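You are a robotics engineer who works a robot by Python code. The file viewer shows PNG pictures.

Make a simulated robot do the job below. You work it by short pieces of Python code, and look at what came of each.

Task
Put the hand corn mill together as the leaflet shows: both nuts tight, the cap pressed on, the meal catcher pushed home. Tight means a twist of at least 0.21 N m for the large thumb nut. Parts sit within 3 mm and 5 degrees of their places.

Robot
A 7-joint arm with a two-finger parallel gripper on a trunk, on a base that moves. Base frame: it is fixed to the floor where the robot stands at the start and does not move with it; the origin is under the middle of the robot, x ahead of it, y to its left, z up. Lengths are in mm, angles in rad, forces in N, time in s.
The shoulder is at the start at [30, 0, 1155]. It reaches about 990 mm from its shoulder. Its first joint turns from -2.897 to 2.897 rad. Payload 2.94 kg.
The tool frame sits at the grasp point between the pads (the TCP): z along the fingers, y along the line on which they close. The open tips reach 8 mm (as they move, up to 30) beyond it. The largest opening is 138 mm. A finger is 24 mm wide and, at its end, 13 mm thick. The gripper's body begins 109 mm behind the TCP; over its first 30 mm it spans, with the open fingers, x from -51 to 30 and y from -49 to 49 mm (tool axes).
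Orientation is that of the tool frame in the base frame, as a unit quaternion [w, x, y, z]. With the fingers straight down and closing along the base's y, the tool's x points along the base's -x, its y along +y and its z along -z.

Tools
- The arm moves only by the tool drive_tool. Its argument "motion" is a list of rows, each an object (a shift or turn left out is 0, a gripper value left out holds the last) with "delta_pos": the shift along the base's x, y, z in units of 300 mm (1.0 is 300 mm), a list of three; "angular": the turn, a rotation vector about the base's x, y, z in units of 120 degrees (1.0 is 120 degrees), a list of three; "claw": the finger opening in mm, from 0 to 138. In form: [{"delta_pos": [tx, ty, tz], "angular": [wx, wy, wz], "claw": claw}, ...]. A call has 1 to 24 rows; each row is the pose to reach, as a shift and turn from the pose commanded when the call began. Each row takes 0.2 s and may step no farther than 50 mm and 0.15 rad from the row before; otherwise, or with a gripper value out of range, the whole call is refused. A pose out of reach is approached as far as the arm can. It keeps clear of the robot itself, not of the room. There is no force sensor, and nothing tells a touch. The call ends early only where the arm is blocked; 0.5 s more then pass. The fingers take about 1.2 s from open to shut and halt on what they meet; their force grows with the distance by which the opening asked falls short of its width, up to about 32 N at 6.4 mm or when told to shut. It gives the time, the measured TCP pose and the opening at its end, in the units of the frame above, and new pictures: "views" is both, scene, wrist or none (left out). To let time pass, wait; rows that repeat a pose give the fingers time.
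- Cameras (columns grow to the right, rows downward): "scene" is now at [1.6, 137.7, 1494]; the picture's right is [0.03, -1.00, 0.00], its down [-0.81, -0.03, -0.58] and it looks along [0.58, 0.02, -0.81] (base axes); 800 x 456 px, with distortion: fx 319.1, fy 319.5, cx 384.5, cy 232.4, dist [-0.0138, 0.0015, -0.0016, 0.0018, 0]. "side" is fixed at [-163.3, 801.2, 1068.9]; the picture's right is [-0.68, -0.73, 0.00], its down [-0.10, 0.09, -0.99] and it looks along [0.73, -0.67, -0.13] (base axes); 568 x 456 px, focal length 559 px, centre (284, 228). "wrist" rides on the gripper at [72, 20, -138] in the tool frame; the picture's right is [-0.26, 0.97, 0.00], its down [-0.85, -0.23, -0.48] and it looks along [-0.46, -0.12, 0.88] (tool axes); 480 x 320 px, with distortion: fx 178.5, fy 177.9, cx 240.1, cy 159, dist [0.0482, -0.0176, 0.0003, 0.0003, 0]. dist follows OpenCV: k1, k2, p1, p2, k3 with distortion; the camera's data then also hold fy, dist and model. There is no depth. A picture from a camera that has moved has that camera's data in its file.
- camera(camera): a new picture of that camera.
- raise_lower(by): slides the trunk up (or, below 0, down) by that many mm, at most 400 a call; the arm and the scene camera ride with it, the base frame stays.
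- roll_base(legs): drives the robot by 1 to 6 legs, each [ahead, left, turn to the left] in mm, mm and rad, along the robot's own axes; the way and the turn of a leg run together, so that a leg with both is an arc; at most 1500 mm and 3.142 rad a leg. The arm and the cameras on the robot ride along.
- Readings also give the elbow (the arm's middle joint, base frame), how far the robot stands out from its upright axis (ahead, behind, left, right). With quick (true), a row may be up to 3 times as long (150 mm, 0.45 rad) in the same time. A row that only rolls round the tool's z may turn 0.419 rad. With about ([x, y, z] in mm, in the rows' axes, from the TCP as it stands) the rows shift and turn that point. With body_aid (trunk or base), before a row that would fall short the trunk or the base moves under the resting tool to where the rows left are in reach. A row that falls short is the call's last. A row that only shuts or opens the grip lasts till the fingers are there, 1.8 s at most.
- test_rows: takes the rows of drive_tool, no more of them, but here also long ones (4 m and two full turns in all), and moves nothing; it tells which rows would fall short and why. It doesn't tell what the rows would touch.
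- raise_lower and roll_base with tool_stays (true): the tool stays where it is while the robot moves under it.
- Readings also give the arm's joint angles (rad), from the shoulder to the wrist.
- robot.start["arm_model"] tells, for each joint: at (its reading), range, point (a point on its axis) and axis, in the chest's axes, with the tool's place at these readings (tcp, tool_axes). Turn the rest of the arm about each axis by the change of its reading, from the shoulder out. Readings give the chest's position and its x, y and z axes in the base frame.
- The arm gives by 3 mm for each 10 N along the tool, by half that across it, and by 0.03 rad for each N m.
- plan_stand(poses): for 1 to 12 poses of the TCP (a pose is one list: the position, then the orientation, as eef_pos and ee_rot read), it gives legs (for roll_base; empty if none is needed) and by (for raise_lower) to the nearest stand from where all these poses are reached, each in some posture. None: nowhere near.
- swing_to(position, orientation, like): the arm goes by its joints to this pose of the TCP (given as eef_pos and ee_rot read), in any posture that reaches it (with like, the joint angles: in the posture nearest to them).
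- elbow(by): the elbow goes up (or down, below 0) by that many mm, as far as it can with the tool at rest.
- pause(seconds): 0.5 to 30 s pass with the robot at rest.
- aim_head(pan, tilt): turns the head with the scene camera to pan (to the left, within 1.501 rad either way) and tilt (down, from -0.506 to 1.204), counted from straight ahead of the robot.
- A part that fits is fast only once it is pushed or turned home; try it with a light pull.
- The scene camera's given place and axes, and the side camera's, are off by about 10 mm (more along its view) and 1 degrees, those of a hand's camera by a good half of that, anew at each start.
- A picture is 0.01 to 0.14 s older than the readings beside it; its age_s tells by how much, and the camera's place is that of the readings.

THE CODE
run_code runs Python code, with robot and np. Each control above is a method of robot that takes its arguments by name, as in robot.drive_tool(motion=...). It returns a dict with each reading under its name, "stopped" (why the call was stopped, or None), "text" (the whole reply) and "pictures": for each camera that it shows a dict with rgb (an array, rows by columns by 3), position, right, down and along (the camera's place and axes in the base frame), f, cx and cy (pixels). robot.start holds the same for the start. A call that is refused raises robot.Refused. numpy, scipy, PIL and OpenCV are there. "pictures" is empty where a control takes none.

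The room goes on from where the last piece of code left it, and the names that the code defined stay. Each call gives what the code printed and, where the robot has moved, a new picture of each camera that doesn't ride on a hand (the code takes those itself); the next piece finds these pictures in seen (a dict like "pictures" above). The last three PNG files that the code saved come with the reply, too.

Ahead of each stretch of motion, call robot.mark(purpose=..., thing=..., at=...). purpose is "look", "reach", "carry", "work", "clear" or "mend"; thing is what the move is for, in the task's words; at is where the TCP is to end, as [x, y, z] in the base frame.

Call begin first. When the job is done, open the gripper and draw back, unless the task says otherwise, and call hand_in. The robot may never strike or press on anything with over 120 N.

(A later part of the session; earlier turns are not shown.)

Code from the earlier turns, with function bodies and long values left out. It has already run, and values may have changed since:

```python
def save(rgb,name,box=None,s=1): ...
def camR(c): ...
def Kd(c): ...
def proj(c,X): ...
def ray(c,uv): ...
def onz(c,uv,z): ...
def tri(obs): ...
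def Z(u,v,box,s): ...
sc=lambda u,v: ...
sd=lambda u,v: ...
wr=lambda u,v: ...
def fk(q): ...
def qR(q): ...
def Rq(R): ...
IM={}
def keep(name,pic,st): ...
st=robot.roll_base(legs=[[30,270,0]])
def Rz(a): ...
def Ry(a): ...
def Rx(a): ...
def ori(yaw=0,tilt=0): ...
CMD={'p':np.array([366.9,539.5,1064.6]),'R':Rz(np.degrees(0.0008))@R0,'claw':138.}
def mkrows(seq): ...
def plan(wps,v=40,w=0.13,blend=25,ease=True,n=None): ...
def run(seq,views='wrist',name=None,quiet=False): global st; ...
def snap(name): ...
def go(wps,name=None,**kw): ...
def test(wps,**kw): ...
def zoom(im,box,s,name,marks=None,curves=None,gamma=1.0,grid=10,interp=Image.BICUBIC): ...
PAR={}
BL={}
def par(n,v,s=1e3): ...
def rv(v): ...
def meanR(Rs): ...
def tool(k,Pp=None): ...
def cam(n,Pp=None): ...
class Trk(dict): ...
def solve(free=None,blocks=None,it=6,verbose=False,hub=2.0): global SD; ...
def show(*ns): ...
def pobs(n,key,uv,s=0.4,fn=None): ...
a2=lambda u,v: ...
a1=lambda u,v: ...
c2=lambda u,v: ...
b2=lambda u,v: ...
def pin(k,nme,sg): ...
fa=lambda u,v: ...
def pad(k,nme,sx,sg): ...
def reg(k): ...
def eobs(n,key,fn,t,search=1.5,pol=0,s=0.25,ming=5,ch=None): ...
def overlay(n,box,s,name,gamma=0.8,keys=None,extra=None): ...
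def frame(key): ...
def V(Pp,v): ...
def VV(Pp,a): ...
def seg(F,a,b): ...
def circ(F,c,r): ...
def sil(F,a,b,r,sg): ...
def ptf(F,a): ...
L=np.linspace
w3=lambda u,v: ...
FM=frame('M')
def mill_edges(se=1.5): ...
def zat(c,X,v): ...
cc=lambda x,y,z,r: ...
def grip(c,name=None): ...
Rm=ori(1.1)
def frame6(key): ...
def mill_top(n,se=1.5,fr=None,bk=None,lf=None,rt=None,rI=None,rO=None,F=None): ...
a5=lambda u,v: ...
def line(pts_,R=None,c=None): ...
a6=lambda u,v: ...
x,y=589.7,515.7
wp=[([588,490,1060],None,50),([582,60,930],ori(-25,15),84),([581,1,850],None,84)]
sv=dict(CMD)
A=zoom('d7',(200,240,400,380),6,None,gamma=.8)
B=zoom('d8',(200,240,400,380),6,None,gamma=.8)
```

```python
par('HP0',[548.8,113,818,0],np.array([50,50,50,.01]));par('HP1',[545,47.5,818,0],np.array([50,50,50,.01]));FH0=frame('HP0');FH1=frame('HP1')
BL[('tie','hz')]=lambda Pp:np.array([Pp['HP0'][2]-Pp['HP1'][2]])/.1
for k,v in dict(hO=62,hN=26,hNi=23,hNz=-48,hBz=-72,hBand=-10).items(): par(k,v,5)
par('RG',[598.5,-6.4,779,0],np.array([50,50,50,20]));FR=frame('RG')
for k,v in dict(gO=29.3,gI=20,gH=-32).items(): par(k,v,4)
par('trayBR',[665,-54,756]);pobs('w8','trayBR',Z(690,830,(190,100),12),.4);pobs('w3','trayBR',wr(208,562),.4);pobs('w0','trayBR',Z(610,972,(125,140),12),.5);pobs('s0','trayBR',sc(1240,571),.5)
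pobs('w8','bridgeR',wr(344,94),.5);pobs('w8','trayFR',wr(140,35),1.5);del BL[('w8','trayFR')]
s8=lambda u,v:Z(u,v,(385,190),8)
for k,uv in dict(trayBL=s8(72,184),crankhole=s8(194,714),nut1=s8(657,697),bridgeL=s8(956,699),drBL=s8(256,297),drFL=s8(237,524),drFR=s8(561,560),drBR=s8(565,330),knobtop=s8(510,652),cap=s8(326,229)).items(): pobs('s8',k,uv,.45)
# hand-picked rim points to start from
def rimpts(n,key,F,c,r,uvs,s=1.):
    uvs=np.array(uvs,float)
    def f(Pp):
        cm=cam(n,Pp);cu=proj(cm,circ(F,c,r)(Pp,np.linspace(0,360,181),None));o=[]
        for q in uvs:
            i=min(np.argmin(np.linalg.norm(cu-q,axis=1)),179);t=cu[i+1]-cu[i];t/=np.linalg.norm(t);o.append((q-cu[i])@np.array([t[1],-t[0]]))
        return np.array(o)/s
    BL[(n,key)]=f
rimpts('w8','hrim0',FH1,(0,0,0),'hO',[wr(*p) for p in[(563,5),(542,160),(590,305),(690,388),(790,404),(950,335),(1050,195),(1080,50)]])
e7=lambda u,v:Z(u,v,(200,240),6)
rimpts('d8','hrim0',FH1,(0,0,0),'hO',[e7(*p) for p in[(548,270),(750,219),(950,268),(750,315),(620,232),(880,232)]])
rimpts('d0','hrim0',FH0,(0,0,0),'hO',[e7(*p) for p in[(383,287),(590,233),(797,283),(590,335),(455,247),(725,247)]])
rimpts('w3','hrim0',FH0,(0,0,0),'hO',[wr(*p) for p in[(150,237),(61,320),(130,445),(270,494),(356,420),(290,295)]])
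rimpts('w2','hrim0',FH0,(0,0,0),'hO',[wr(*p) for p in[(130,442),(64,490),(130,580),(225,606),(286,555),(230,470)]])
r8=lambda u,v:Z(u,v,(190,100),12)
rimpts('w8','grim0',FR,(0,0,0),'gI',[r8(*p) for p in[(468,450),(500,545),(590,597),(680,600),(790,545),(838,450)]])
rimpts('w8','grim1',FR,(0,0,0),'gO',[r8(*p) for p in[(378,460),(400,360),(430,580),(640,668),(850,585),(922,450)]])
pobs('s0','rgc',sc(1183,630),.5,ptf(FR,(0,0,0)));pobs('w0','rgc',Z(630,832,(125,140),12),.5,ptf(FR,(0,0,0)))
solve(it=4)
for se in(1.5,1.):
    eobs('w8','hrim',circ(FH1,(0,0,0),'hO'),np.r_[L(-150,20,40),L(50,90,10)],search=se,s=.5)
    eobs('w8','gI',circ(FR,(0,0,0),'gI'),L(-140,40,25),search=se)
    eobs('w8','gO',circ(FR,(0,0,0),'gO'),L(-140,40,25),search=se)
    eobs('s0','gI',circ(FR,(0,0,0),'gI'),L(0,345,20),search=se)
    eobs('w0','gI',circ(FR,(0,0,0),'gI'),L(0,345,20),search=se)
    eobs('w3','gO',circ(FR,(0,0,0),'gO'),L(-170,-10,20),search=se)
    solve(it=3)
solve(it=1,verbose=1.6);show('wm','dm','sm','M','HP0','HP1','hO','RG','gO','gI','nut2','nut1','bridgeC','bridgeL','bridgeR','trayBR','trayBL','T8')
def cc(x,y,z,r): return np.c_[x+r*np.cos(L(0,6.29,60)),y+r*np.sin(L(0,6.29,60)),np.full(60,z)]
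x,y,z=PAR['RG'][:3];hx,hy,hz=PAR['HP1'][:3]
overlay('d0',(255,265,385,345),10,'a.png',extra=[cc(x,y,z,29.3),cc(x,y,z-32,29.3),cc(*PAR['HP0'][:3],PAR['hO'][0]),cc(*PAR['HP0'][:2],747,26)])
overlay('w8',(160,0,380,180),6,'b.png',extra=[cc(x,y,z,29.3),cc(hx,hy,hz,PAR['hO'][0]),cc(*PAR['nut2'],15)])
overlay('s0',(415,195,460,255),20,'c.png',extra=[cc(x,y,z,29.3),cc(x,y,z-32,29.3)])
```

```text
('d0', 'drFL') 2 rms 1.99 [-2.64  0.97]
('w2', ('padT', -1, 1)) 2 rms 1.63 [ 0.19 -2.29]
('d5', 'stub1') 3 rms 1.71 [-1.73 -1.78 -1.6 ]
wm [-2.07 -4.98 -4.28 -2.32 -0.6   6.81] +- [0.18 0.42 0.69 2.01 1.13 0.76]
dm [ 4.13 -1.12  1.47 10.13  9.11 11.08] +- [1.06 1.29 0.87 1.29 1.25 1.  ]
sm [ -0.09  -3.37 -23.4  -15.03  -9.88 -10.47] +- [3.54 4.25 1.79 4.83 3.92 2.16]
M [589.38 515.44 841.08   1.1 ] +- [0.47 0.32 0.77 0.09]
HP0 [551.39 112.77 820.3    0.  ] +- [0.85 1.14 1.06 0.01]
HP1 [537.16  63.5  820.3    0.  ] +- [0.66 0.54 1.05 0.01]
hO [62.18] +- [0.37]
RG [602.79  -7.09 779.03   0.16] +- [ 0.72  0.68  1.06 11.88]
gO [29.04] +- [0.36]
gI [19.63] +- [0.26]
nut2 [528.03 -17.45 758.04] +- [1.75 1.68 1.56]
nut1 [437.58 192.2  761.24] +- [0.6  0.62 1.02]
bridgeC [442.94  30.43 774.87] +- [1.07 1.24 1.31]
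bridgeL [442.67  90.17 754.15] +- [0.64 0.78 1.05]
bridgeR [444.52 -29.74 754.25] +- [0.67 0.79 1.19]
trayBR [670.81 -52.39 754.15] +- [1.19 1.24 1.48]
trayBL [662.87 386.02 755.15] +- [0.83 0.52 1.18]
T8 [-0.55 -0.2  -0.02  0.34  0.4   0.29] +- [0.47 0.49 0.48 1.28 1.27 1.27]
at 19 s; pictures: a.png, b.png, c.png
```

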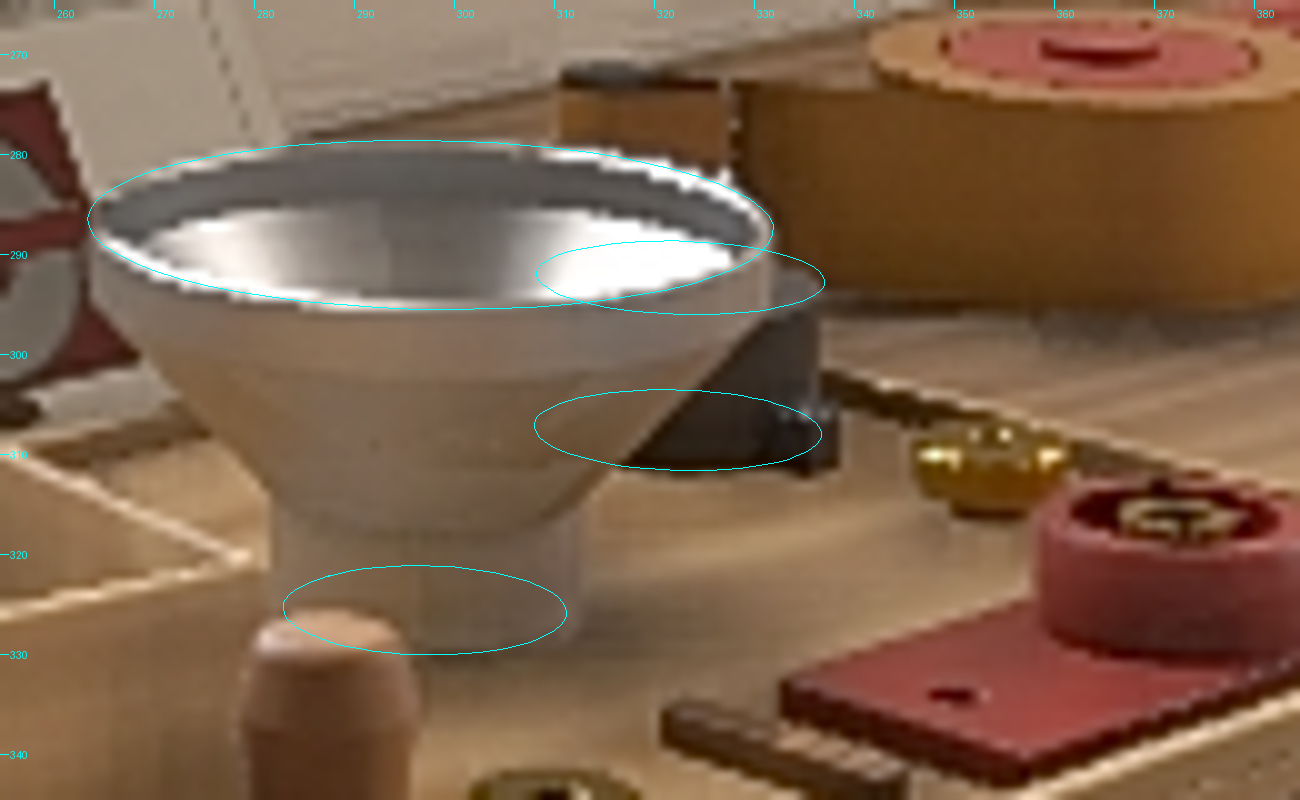

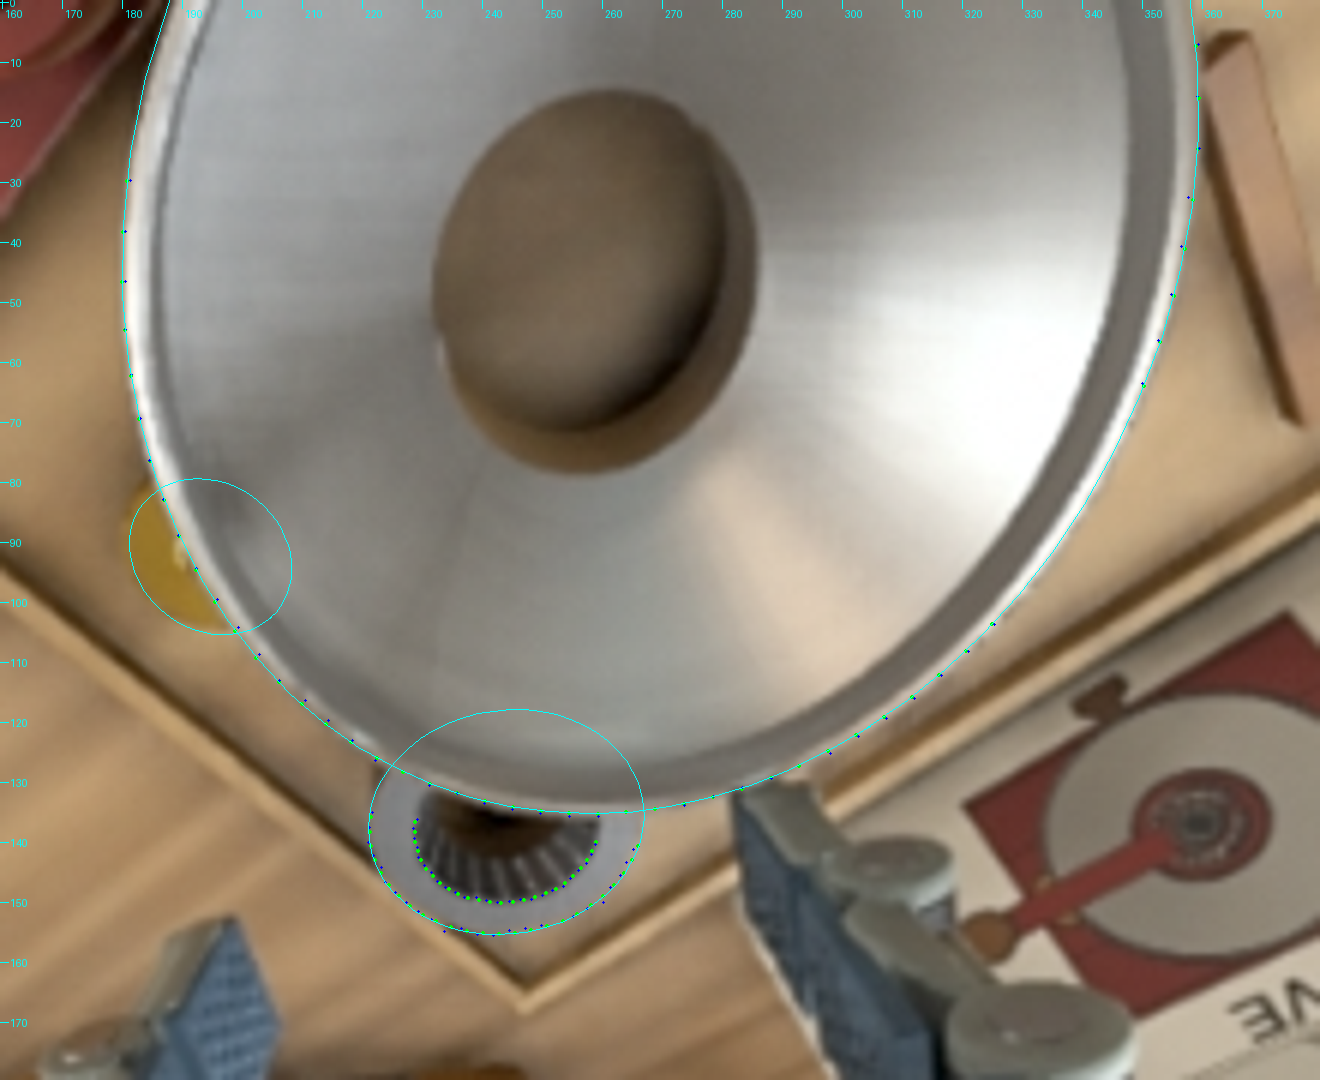

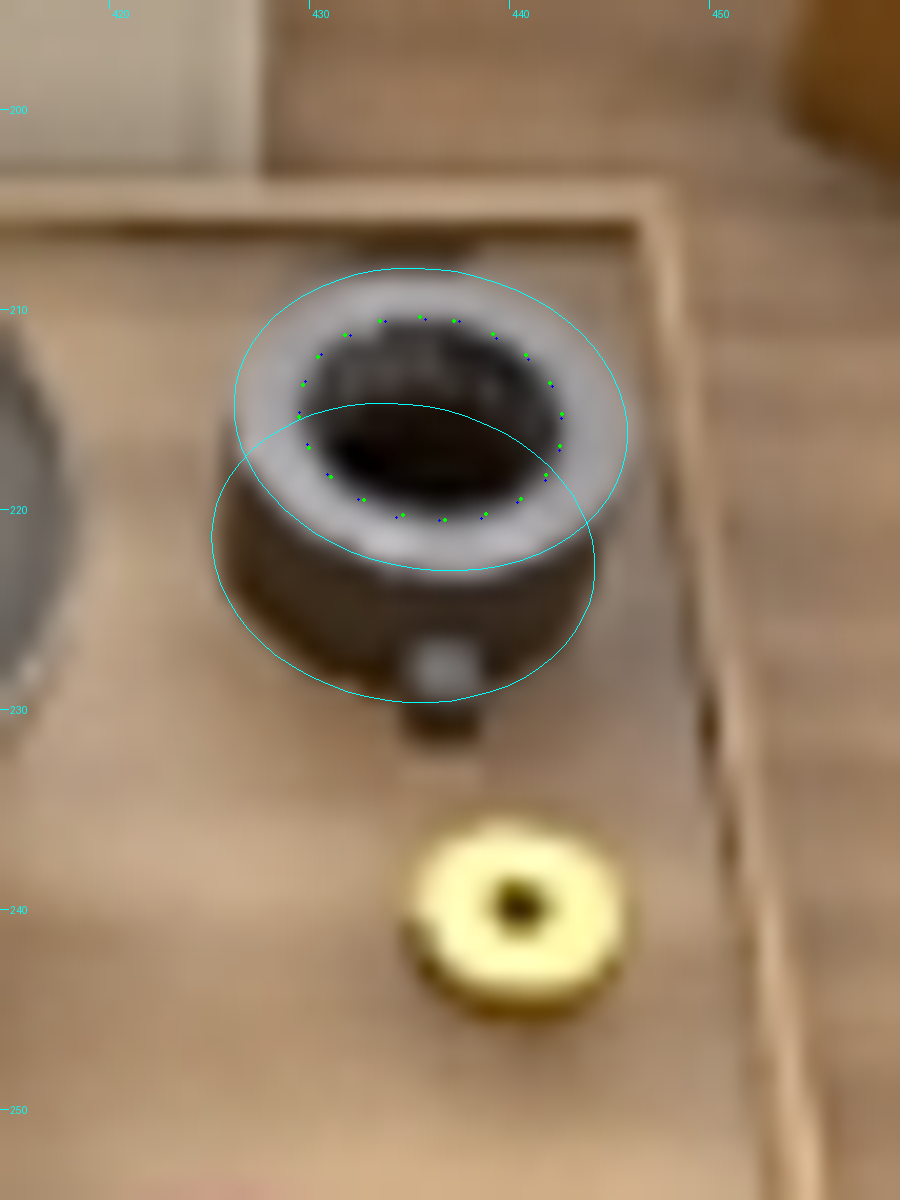

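```python
Rg=ori(-45,15)
pg=np.array([*PAR['RG'][:2],773.3])-24*Rg[:,2];print(pg)
robot.mark(purpose='reach',thing='ring burr',at=list(pg))
go([(pg+[0,0,42],Rg,76),(pg,None,74)],name='9',v=18,blend=8);reg('9');print(*IM['w9']['diag'])
zoom('w9',(180,80,310,200),10,'a.png',gamma=0.6)
zoom('d9',(270,210,385,335),9,'b.png',gamma=0.7)
```

```text
[598.4   -2.7  796.48]
t 20.8 cmd [598.4   -2.7  796.48] err [ 0.9  -0.6  -0.78] rot(mrad) [-0.26 -0.77 -1.03] grip 74.7 q [0.173, 1.0, -0.353, 1.597, 0.513, 0.375, -0.009] chestz 1155.0 stopped None
[ 0.9  -0.6  -0.78] [ 0.51  1.18 -1.92] [-0.26 -0.77 -1.03] [ 0.85  1.49 -2.55]
at 21 s; pictures: scene, side, a.png, b.png
```

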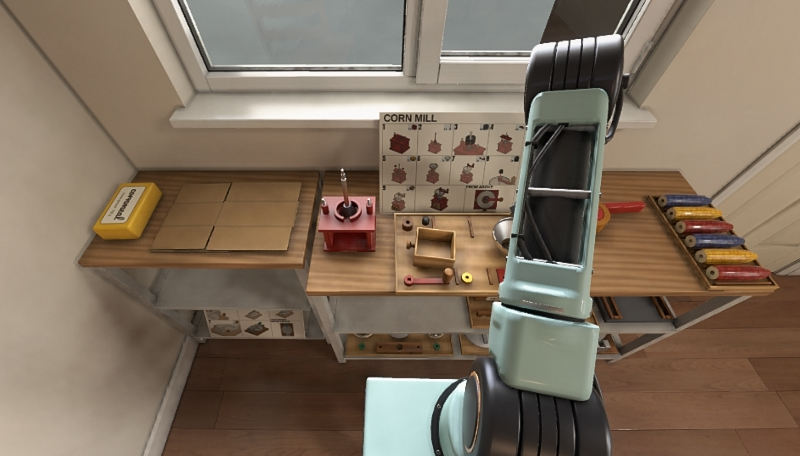

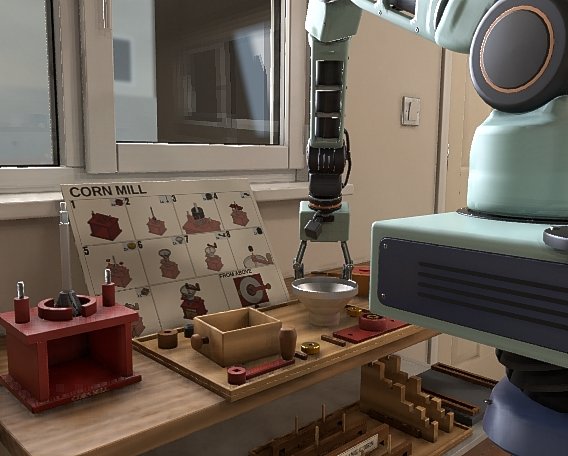

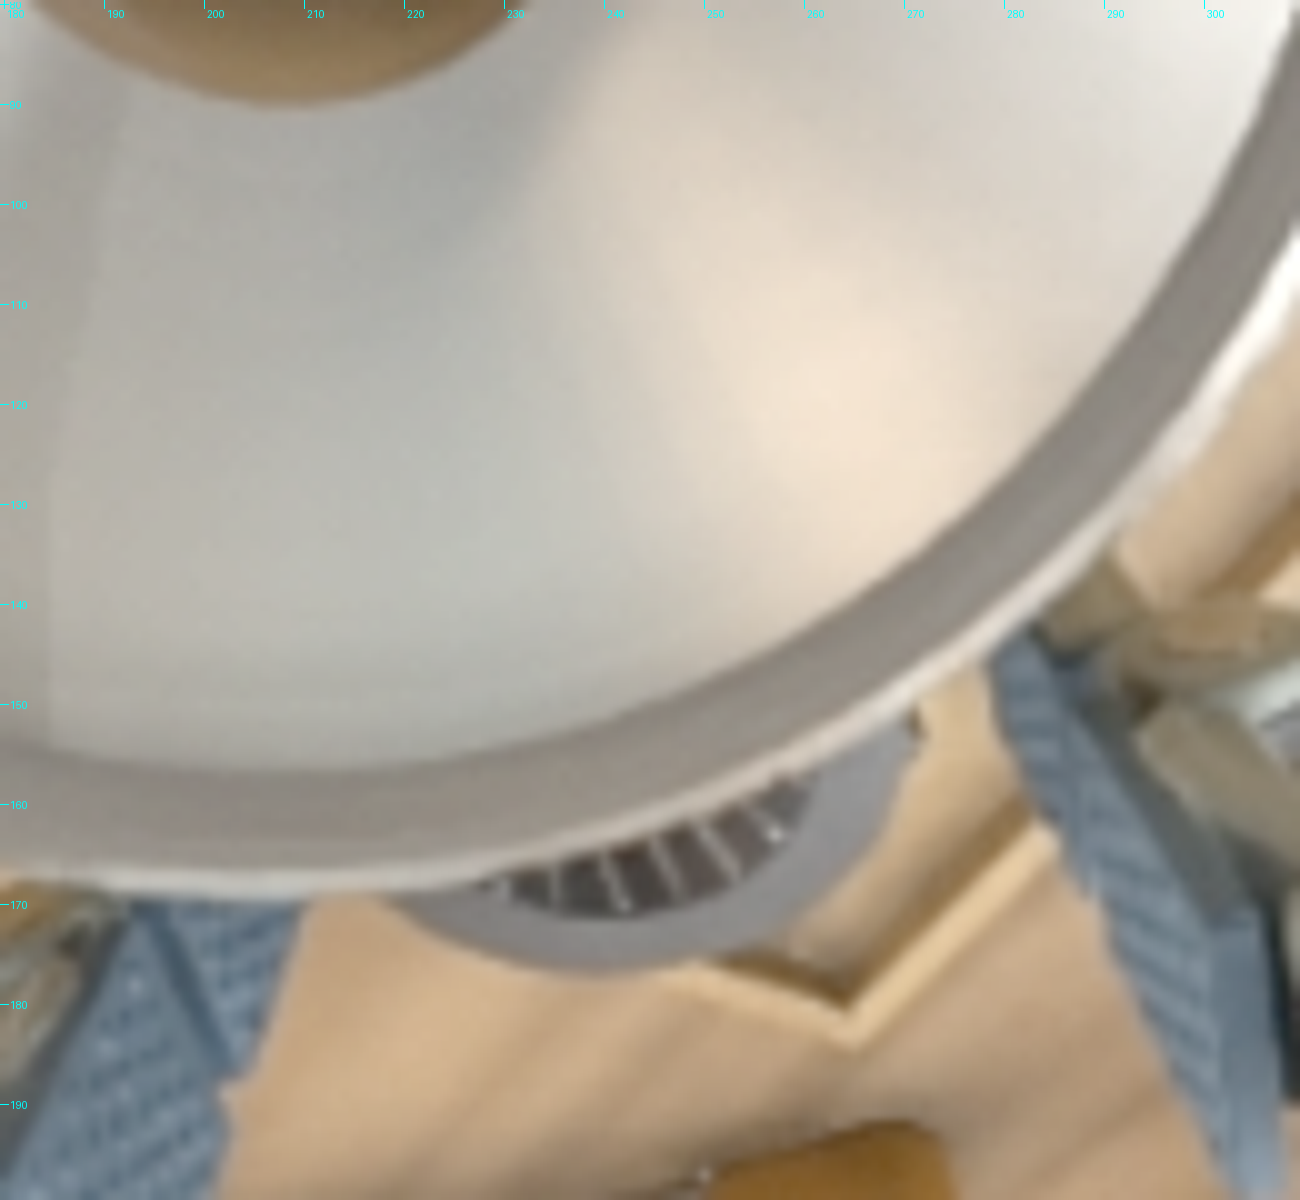

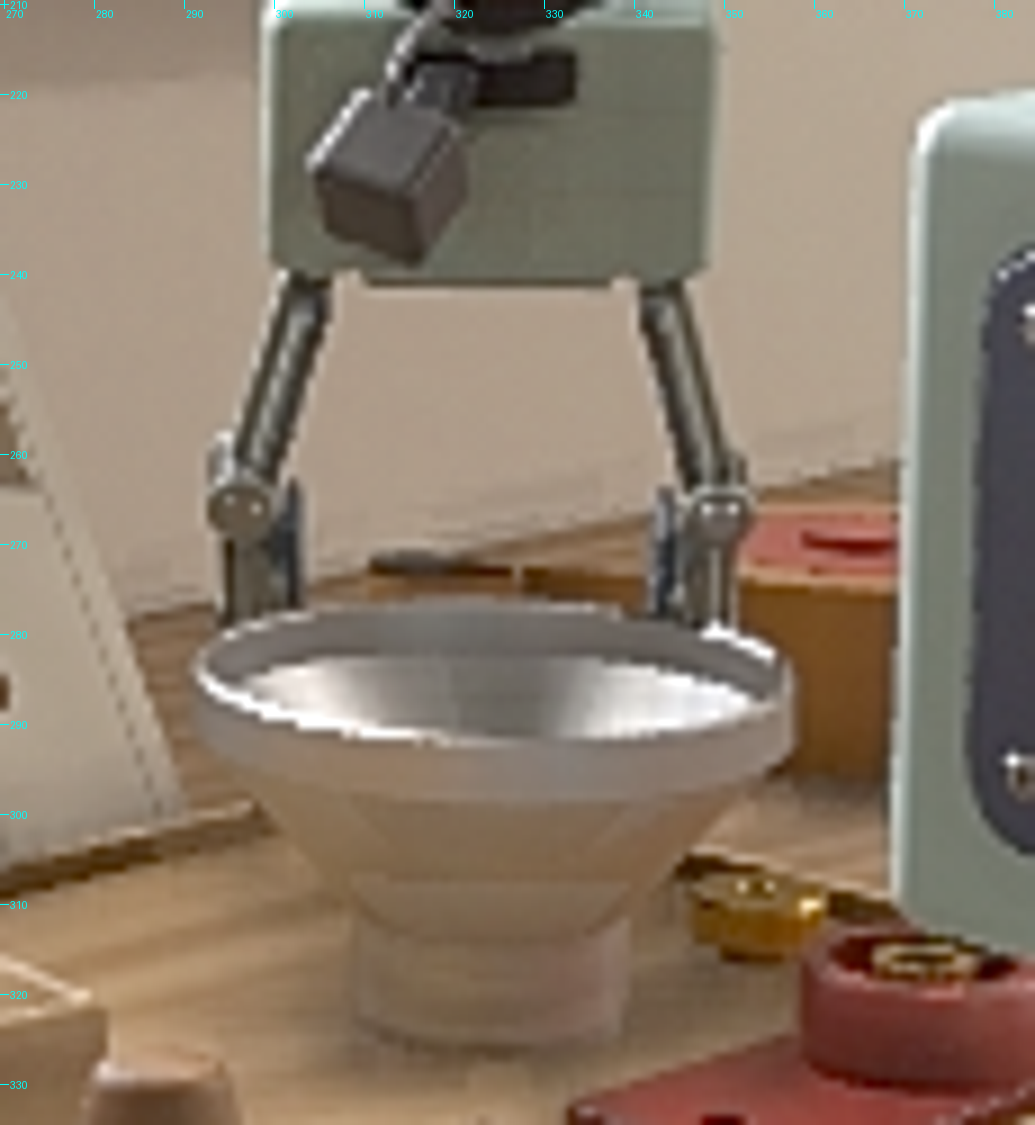

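```python
pobs('w9','trayBR',Z(853,1048,(180,80),10),.4)
for se in(2,1.):
    eobs('w9','hrim',circ(FH1,(0,0,0),'hO'),np.r_[L(-120,10,40)],search=se,s=.5)
    eobs('w9','gI',circ(FR,(0,0,0),'gI'),L(-95,-5,15),search=se)
    eobs('w9','gO',circ(FR,(0,0,0),'gO'),L(-100,5,20),search=se)
    solve(it=3)
solve(it=1,verbose=1.7);show('RG','gO','gI','HP1','T9')
p,R=tool('9');print('ring top in tool',R.T@(PAR['RG'][:3]-p), 'axis at z=24:',R.T@(np.array([*PAR['RG'][:2],(p+24*R[:,2])[2]])-p),(p+29*R[:,2]))
```

```text
('d0', 'drFL') 2 rms 1.97 [-2.61  0.96]
('d5', 'stub1') 3 rms 1.70 [-1.73 -1.78 -1.6 ]
RG [602.6   -7.21 779.51   2.63] +- [0.62 0.63 1.   6.51]
gO [28.91] +- [0.34]
gI [19.74] +- [0.27]
HP1 [536.91  63.49 820.14   0.  ] +- [0.52 0.47 0.88 0.01]
T9 [ 0.05  0.35 -0.13  0.56  0.5   0.13] +- [0.44 0.46 0.48 1.28 1.27 1.26]
ring top in tool [-1.86 -0.95 17.  ] axis at z=24: [ 0.   -0.95 24.  ] [604.18  -7.45 767.43]
at 21 s; pictures: none, as the robot has not moved
```

```python
run(line([CMD['p']+Rg@[0,-.6,0]],c=62)+line([CMD['p']+Rg@[0,-.6,0]],c=0),name='10');reg('10')
assert 52<st['gripper_width']<62
Rg2=ori(-46,15)
pm=np.array([589.4,515.4,1010+26.3])-24*Rg2[:,2]
robot.mark(purpose='carry',thing='ring burr',at=[585,520,891])
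p0=CMD['p'].copy()
seq=line([p0+[1,-1,6],p0+[4,-4,20],p0+[5,-5,48]])
CMD['p']=seq[-1][0].copy()
seq+=plan([(p0+[5,-5,125],None,None),([585,440,1075],Rg2,None),(pm+[0,0,12],None,None),(pm,None,None)],blend=40)
CMD['p']=p0
run(seq,name='11');reg('11');print(*IM['w11']['diag'])
zoom('w11',(170,60,320,200),9,'a.png',gamma=0.6)
zoom('d11',(15,110,125,240),10,'b.png',gamma=0.6)
```

```text
t 22.3 cmd [597.97  -3.12 796.48] err [ 0.93 -0.38 -0.48] rot(mrad) [0.26 1.17 0.7 ] grip 57.0 q [0.173, 1.0, -0.351, 1.599, 0.513, 0.374, -0.009] chestz 1155.0 stopped None
t 27.1 cmd [ 585.09  519.87 1059.48] err [ 0.21 -0.77 -2.48] rot(mrad) [ 3.04  1.01 -3.31] grip 57.0 q [-1.03, 0.709, -0.742, 1.4, 0.236, 1.1, 1.148] chestz 1154.9 stopped None
[ 0.21 -0.77 -2.48] [ 0.96 -0.79 -3.02] [ 3.04  1.01 -3.31] [ 2.78 -0.39 -4.06]
at 27 s; pictures: scene, side, a.png, b.png
```

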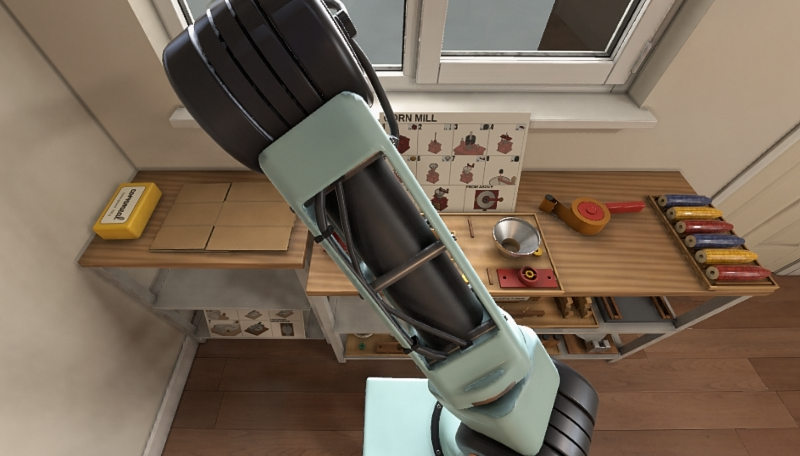

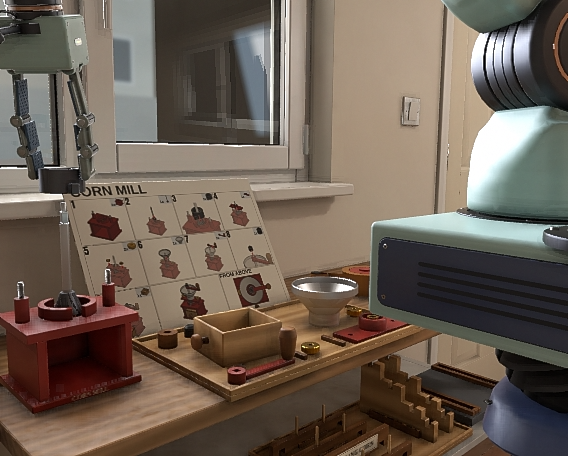

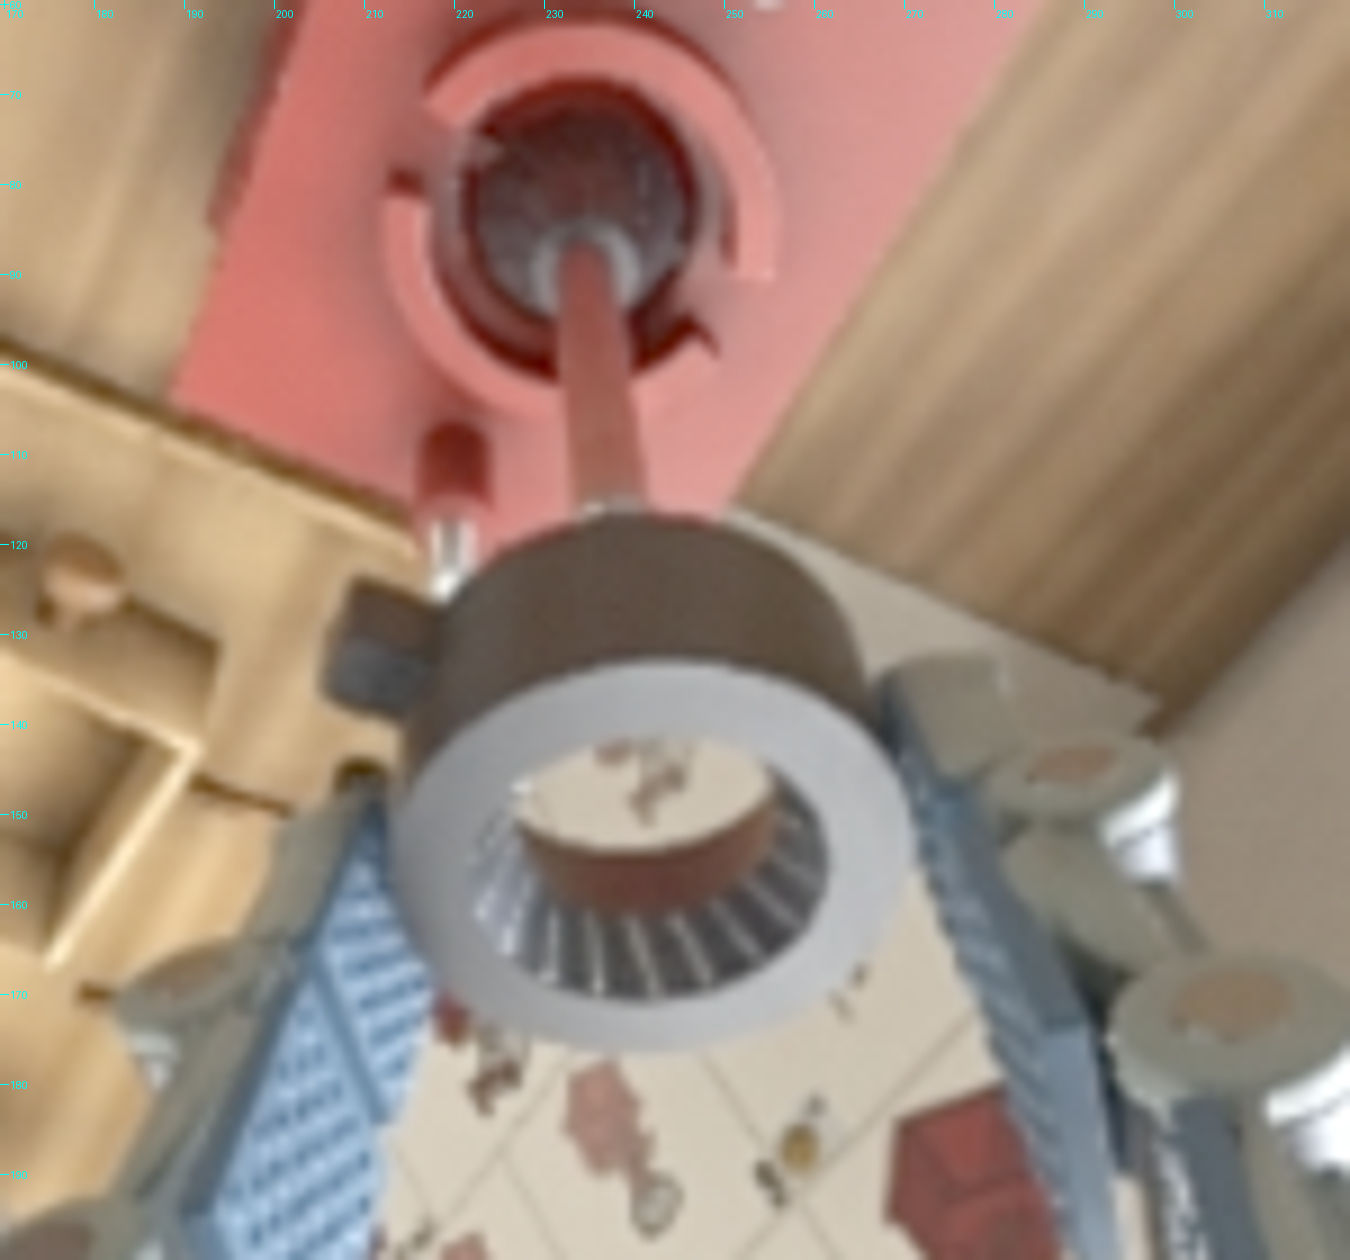

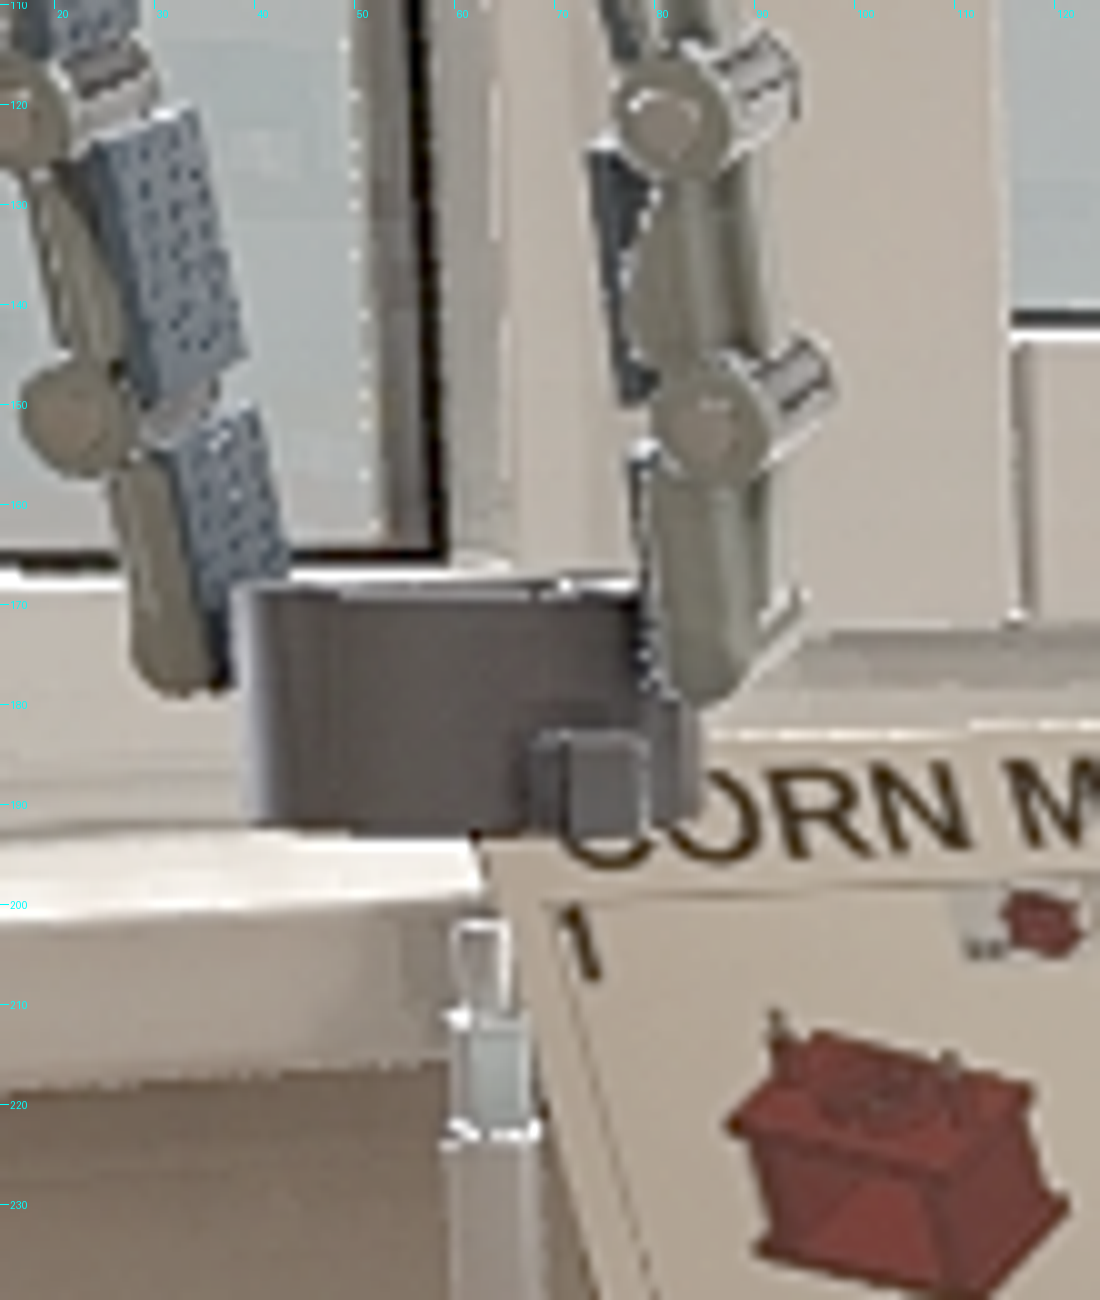

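```python
def inhand(k,key):
    """part frame given in world at picture k"""
    return frame6(key)
p,R=tool('11');c0=p+R@np.array([-1.86,-.3,17.])
par('G11',[*c0,0,0,0],np.array([3,3,3,15,2,2]));FG=frame6('G11')
for k,v in dict(lW=5.5,lR=38,lZ=-18,slW=7.3).items(): par(k,v,2)
e=lambda u,v:Z(u,v,(15,110),10);a=lambda u,v:Z(u,v,(170,60),9)
pobs('d11','lug1',e(567,737),.5,ptf(FG,('-lR','lW','lZ')));pobs('d11','lug2',e(648,735),.5,ptf(FG,('-lR','-lW','lZ')))
pobs('d11','lug3',e(570,838),.5,ptf(FG,('-lR','lW','gH')));pobs('d11','lug4',e(648,836),.5,ptf(FG,('-lR','-lW','gH')))
pobs('w11','lug1',a(345,633),.6,ptf(FG,('-lR','lW','lZ')));pobs('w11','lug2',a(320,693),.6,ptf(FG,('-lR','-lW','lZ')));pobs('w11','lug3',a(357,576),.6,ptf(FG,('-lR','lW','gH')))
pobs('w11','studR',a(448,583),.6)
BL[('tie','g11')]=lambda Pp:(tool('11',Pp)[1].T@(Pp['G11'][:3]-tool('11',Pp)[0]))[1:2]/.4
solve(it=2)
for se in(2,1.2):
    mill_top('w11',se,bk=L(.05,.95,30),rt=L(.05,.3,8),rI=np.r_[L(20,150,20),L(205,290,14)])
    eobs('w11','gI',circ(FG,(0,0,0),'gI'),L(-100,50,25),search=se)
    eobs('w11','gO',circ(FG,(0,0,0),'gO'),np.r_[L(60,200,25),L(-85,10,16)],search=se)
    eobs('w11','gB',circ(FG,(0,0,'gH'),'gO'),L(50,150,20),search=se)
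    eobs('d11','gB',circ(FG,(0,0,'gH'),'gO'),L(85,155,12),search=se)
    eobs('d11','gT',circ(FG,(0,0,0),'gO'),L(105,190,12),search=se,s=.4)
    eobs('d11','gS1',sil(FG,(0,0,-18),(0,0,-29),'gO',1),L(0,1,8),search=se)
    eobs('d11','gS2',sil(FG,(0,0,-18),(0,0,-29),'gO',-1),L(0,1,8),search=se)
    eobs('w11','lugA',seg(FG,('-lR','lW','gH'),(-29,'lW','gH')),L(.15,.85,6),search=se)
    eobs('w11','lugB',seg(FG,('-lR','-lW','lZ'),(-29,'-lW','lZ')),L(.15,.85,6),search=se)
    for sx in(1,-1):
        for sy in('slW','-slW'):
            for n in('w2','w3','w7'if 0 else 'w2'): eobs(n,'slot%d%s'%(sx,sy),seg(FM,(sx*30,sy,'rZ'),(sx*36,sy,'rZ')),L(0,1,4),search=se,s=.5,ming=8)
    solve(it=3)
solve(it=1,verbose=1.7);show('wm','M','G11','gO','gH','lW','lR','lZ','slW','T11')
p,R=tool('11');print('tcp',p,'ring top in tool',R.T@(PAR['G11'][:3]-p),'bottom',FG(PAR,[[0,0,PAR['gH'][0]]]))
def box(F,x0,x1,y0,y1,z): return F(PAR,[[x0,y0,z],[x1,y0,z],[x1,y1,z],[x0,y1,z],[x0,y0,z]])
lw,lr,lz=PAR['lW'][0],PAR['lR'][0],PAR['lZ'][0];sw=PAR['slW'][0]
ex=[box(FG,-lr,-28,-lw,lw,lz),box(FG,-lr,-28,-lw,lw,PAR['gH'][0]),box(FG,lr,28,-lw,lw,lz),box(FM,-37,-29,-sw,sw,16),box(FM,37,29,-sw,sw,16)]
overlay('w11',(190,55,290,185),10,'a.png',extra=ex);overlay('d11',(25,150,105,330),7,'b.png',extra=ex);overlay('w3',(340,20,440,120),10,'c.png',extra=ex[3:])
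```

```text
('d0', 'drFL') 2 rms 1.93 [-2.56  0.93]
('d5', 'stub1') 3 rms 1.75 [-1.77 -1.82 -1.64]
('w8', 'gO') 24 rms 2.98 mean 2.87
('w3', 'gO') 19 rms 2.43 mean 2.34
('w9', 'gI') 15 rms 2.56 mean 2.51
('w9', 'gO') 20 rms 2.78 mean 2.74
wm [-2.1  -4.55 -4.25 -4.88 -0.47  7.17] +- [0.17 0.34 0.6  1.76 1.07 0.74]
M [589.03 515.68 840.95   1.07] +- [0.4  0.3  0.67 0.09]
G11 [ 589.04  514.79 1041.84    3.13   -1.68   -0.91] +- [0.46 0.33 0.67 0.36 0.31 0.36]
gO [28.01] +- [0.09]
gH [-32.72] +- [0.22]
lW [5.05] +- [0.15]
lR [38.09] +- [0.36]
lZ [-19.24] +- [0.43]
slW [7.88] +- [0.11]
T11 [-0.46 -0.66  0.13  2.57 -0.42  0.22] +- [0.37 0.34 0.43 1.06 1.18 1.25]
tcp [ 585.01  518.69 1057.77] ring top in tool [-1.35  0.14 16.83] bottom [[ 589.56  513.83 1009.14]]
at 27 s; pictures: a.png, b.png, c.png
```

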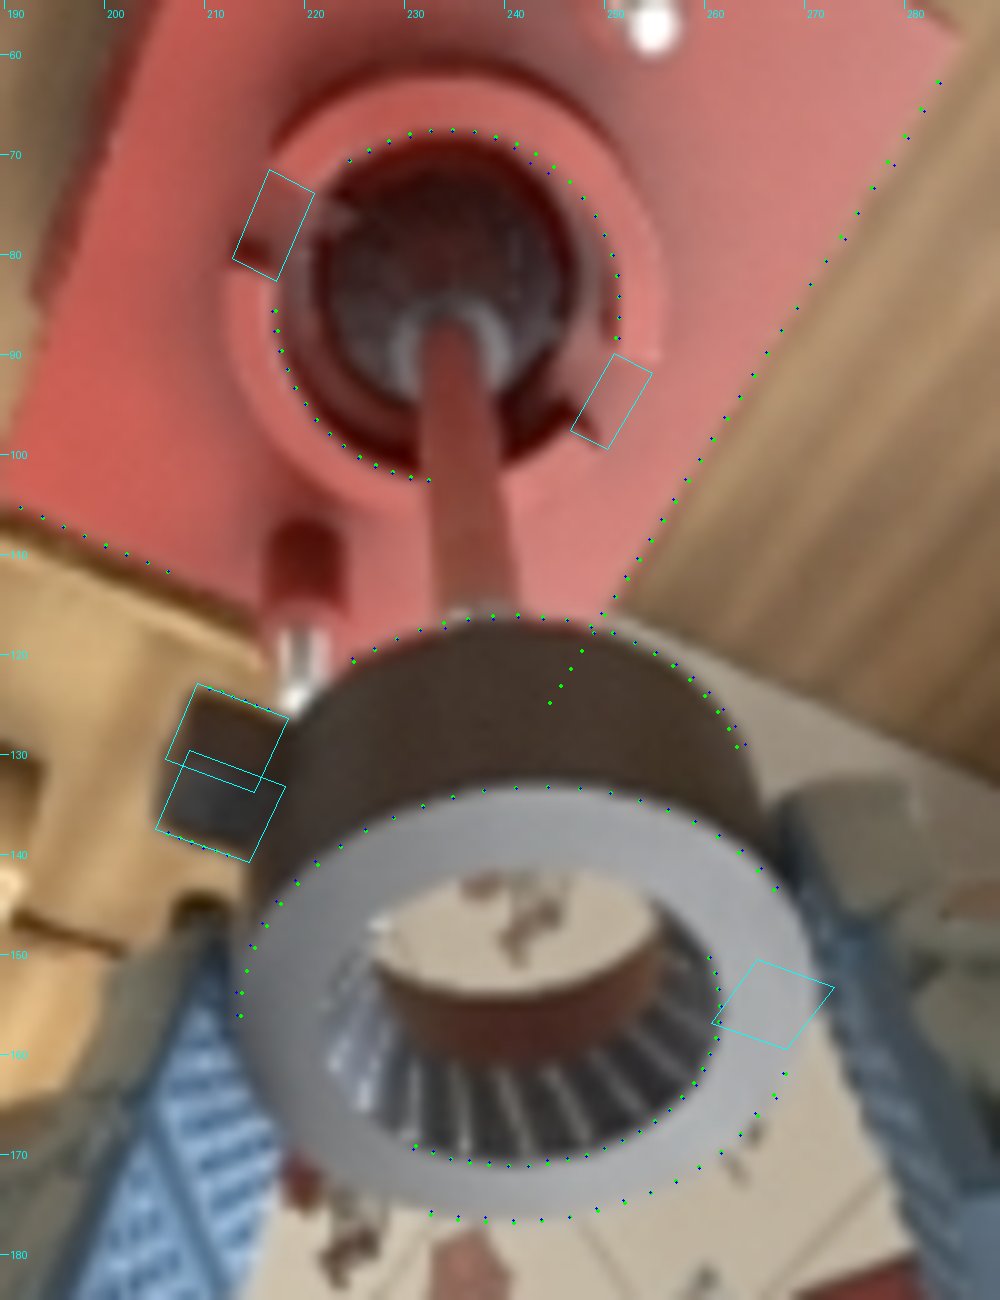

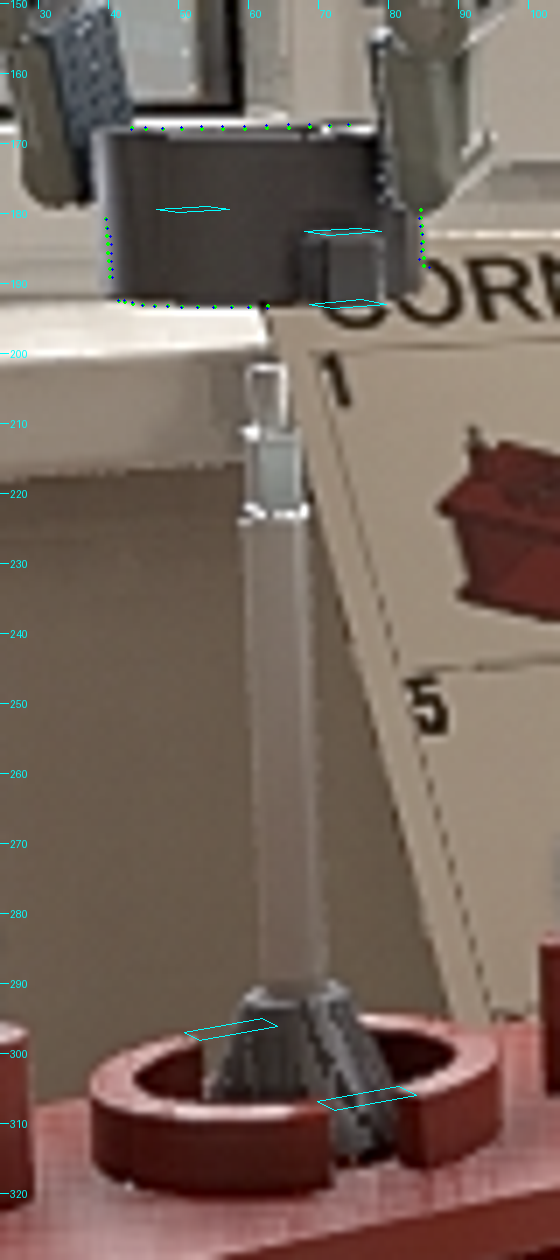

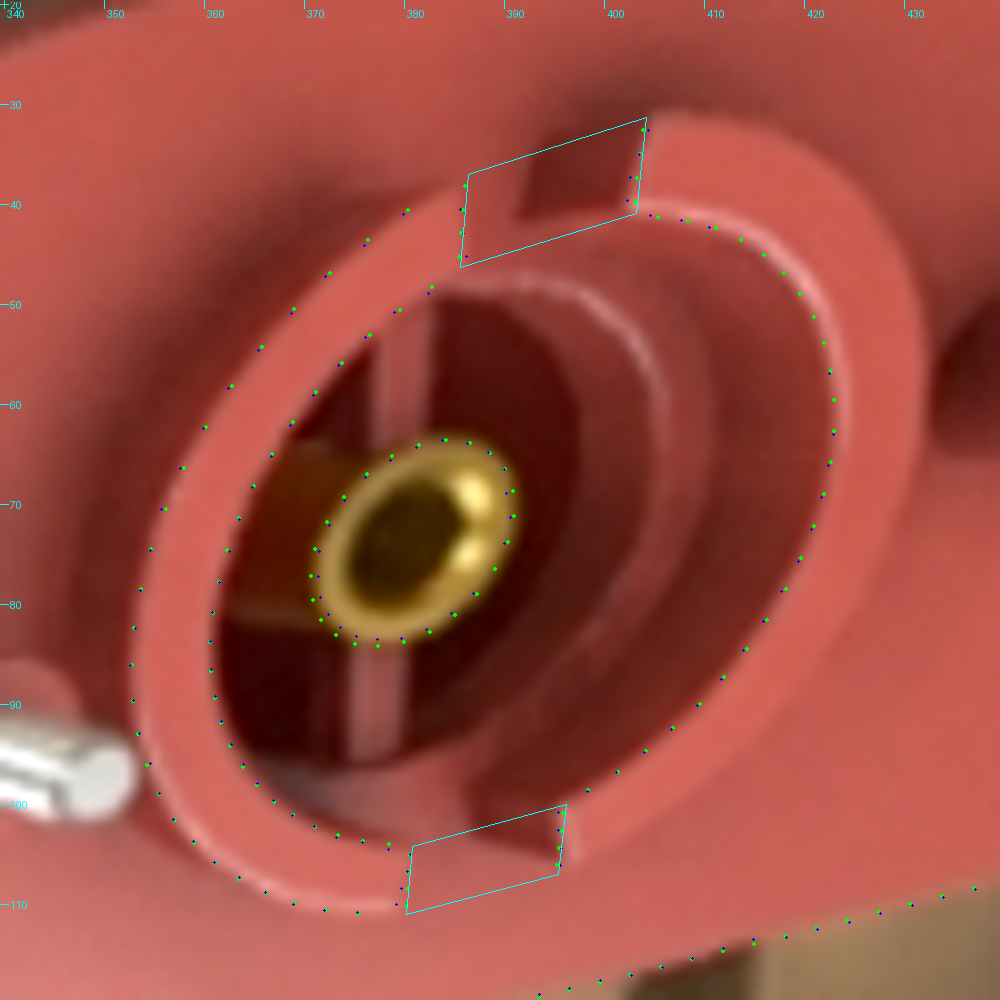

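```python
for k in list(BL):
    if k[0] in('w8','w9','w3','s0','w0') and k[1] in('gO','gI','grim0','grim1','rgc'): del BL[k]
solve(it=3,verbose=1.7);show('wm','M','G11','gO','gH')
def moved(ptw,dR,dp):
    """commanded pose that turns the held part by dR about the world point ptw and shifts it by dp"""
    return ptw+dp+dR@(CMD['p']-ptw), dR@CMD['R']
g=PAR['G11'];mid=FG(PAR,[[0,0,-24]])[0];bot=FG(PAR,[[0,0,PAR['gH'][0]]])[0]
dR=Rz(PAR['M'][3]-g[3])@Rx(-g[4]*.6)@Ry(-g[5]*.6)
dp=np.array([*(PAR['M'][:2]-mid[:2]),0]);drop=bot[2]-PAR['M'][2];print(dp,drop)
p1,R1=moved(mid,dR,dp)
seq=line([p1-[0,0,d] for d in(8,30,62,94,122,140,148,154,160,165,drop+1,drop+3.5)],R=R1)
run(seq,name='12');reg('12');print(*IM['w12']['diag'])
zoom('w12',(150,60,340,220),7,'a.png',gamma=0.7)
zoom('d12',(0,170,140,345),7,'b.png',gamma=0.6)
```

```text
('d0', 'drFL') 2 rms 1.97 [-2.68  0.74]
('w0', 'drBR') 2 rms 1.83 [-2.53  0.55]
('w2', ('padT', -1, 1)) 2 rms 1.82 [ 0.11 -2.57]
('d5', 'stub1') 3 rms 1.88 [-1.91 -1.96 -1.78]
wm [-1.99 -4.42 -4.37 -4.73  0.2   6.77] +- [0.18 0.39 0.66 1.84 1.15 0.74]
M [589.18 515.59 840.89   1.02] +- [0.42 0.3  0.73 0.09]
G11 [ 589.01  514.88 1041.91    3.26   -1.73   -0.97] +- [0.47 0.34 0.74 0.38 0.33 0.38]
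gO [27.91] +- [0.1]
gH [-32.76] +- [0.23]
[-0.24  1.43  0.  ] 168.27689022507093
t 29.8 cmd [585.46 520.7  887.84] err [ 0.54 -1.3   2.46] rot(mrad) [-5.58  2.79 -0.75] grip 57.0 q [-0.958, 0.937, -0.616, 1.494, 0.346, 0.798, 1.171] chestz 1155.0 stopped None
[ 0.54 -1.3   2.46] [-0.32 -0.26  1.6 ] [-5.58  2.79 -0.75] [-2.9   1.97 -0.19]
at 30 s; pictures: scene, side, a.png, b.png
```

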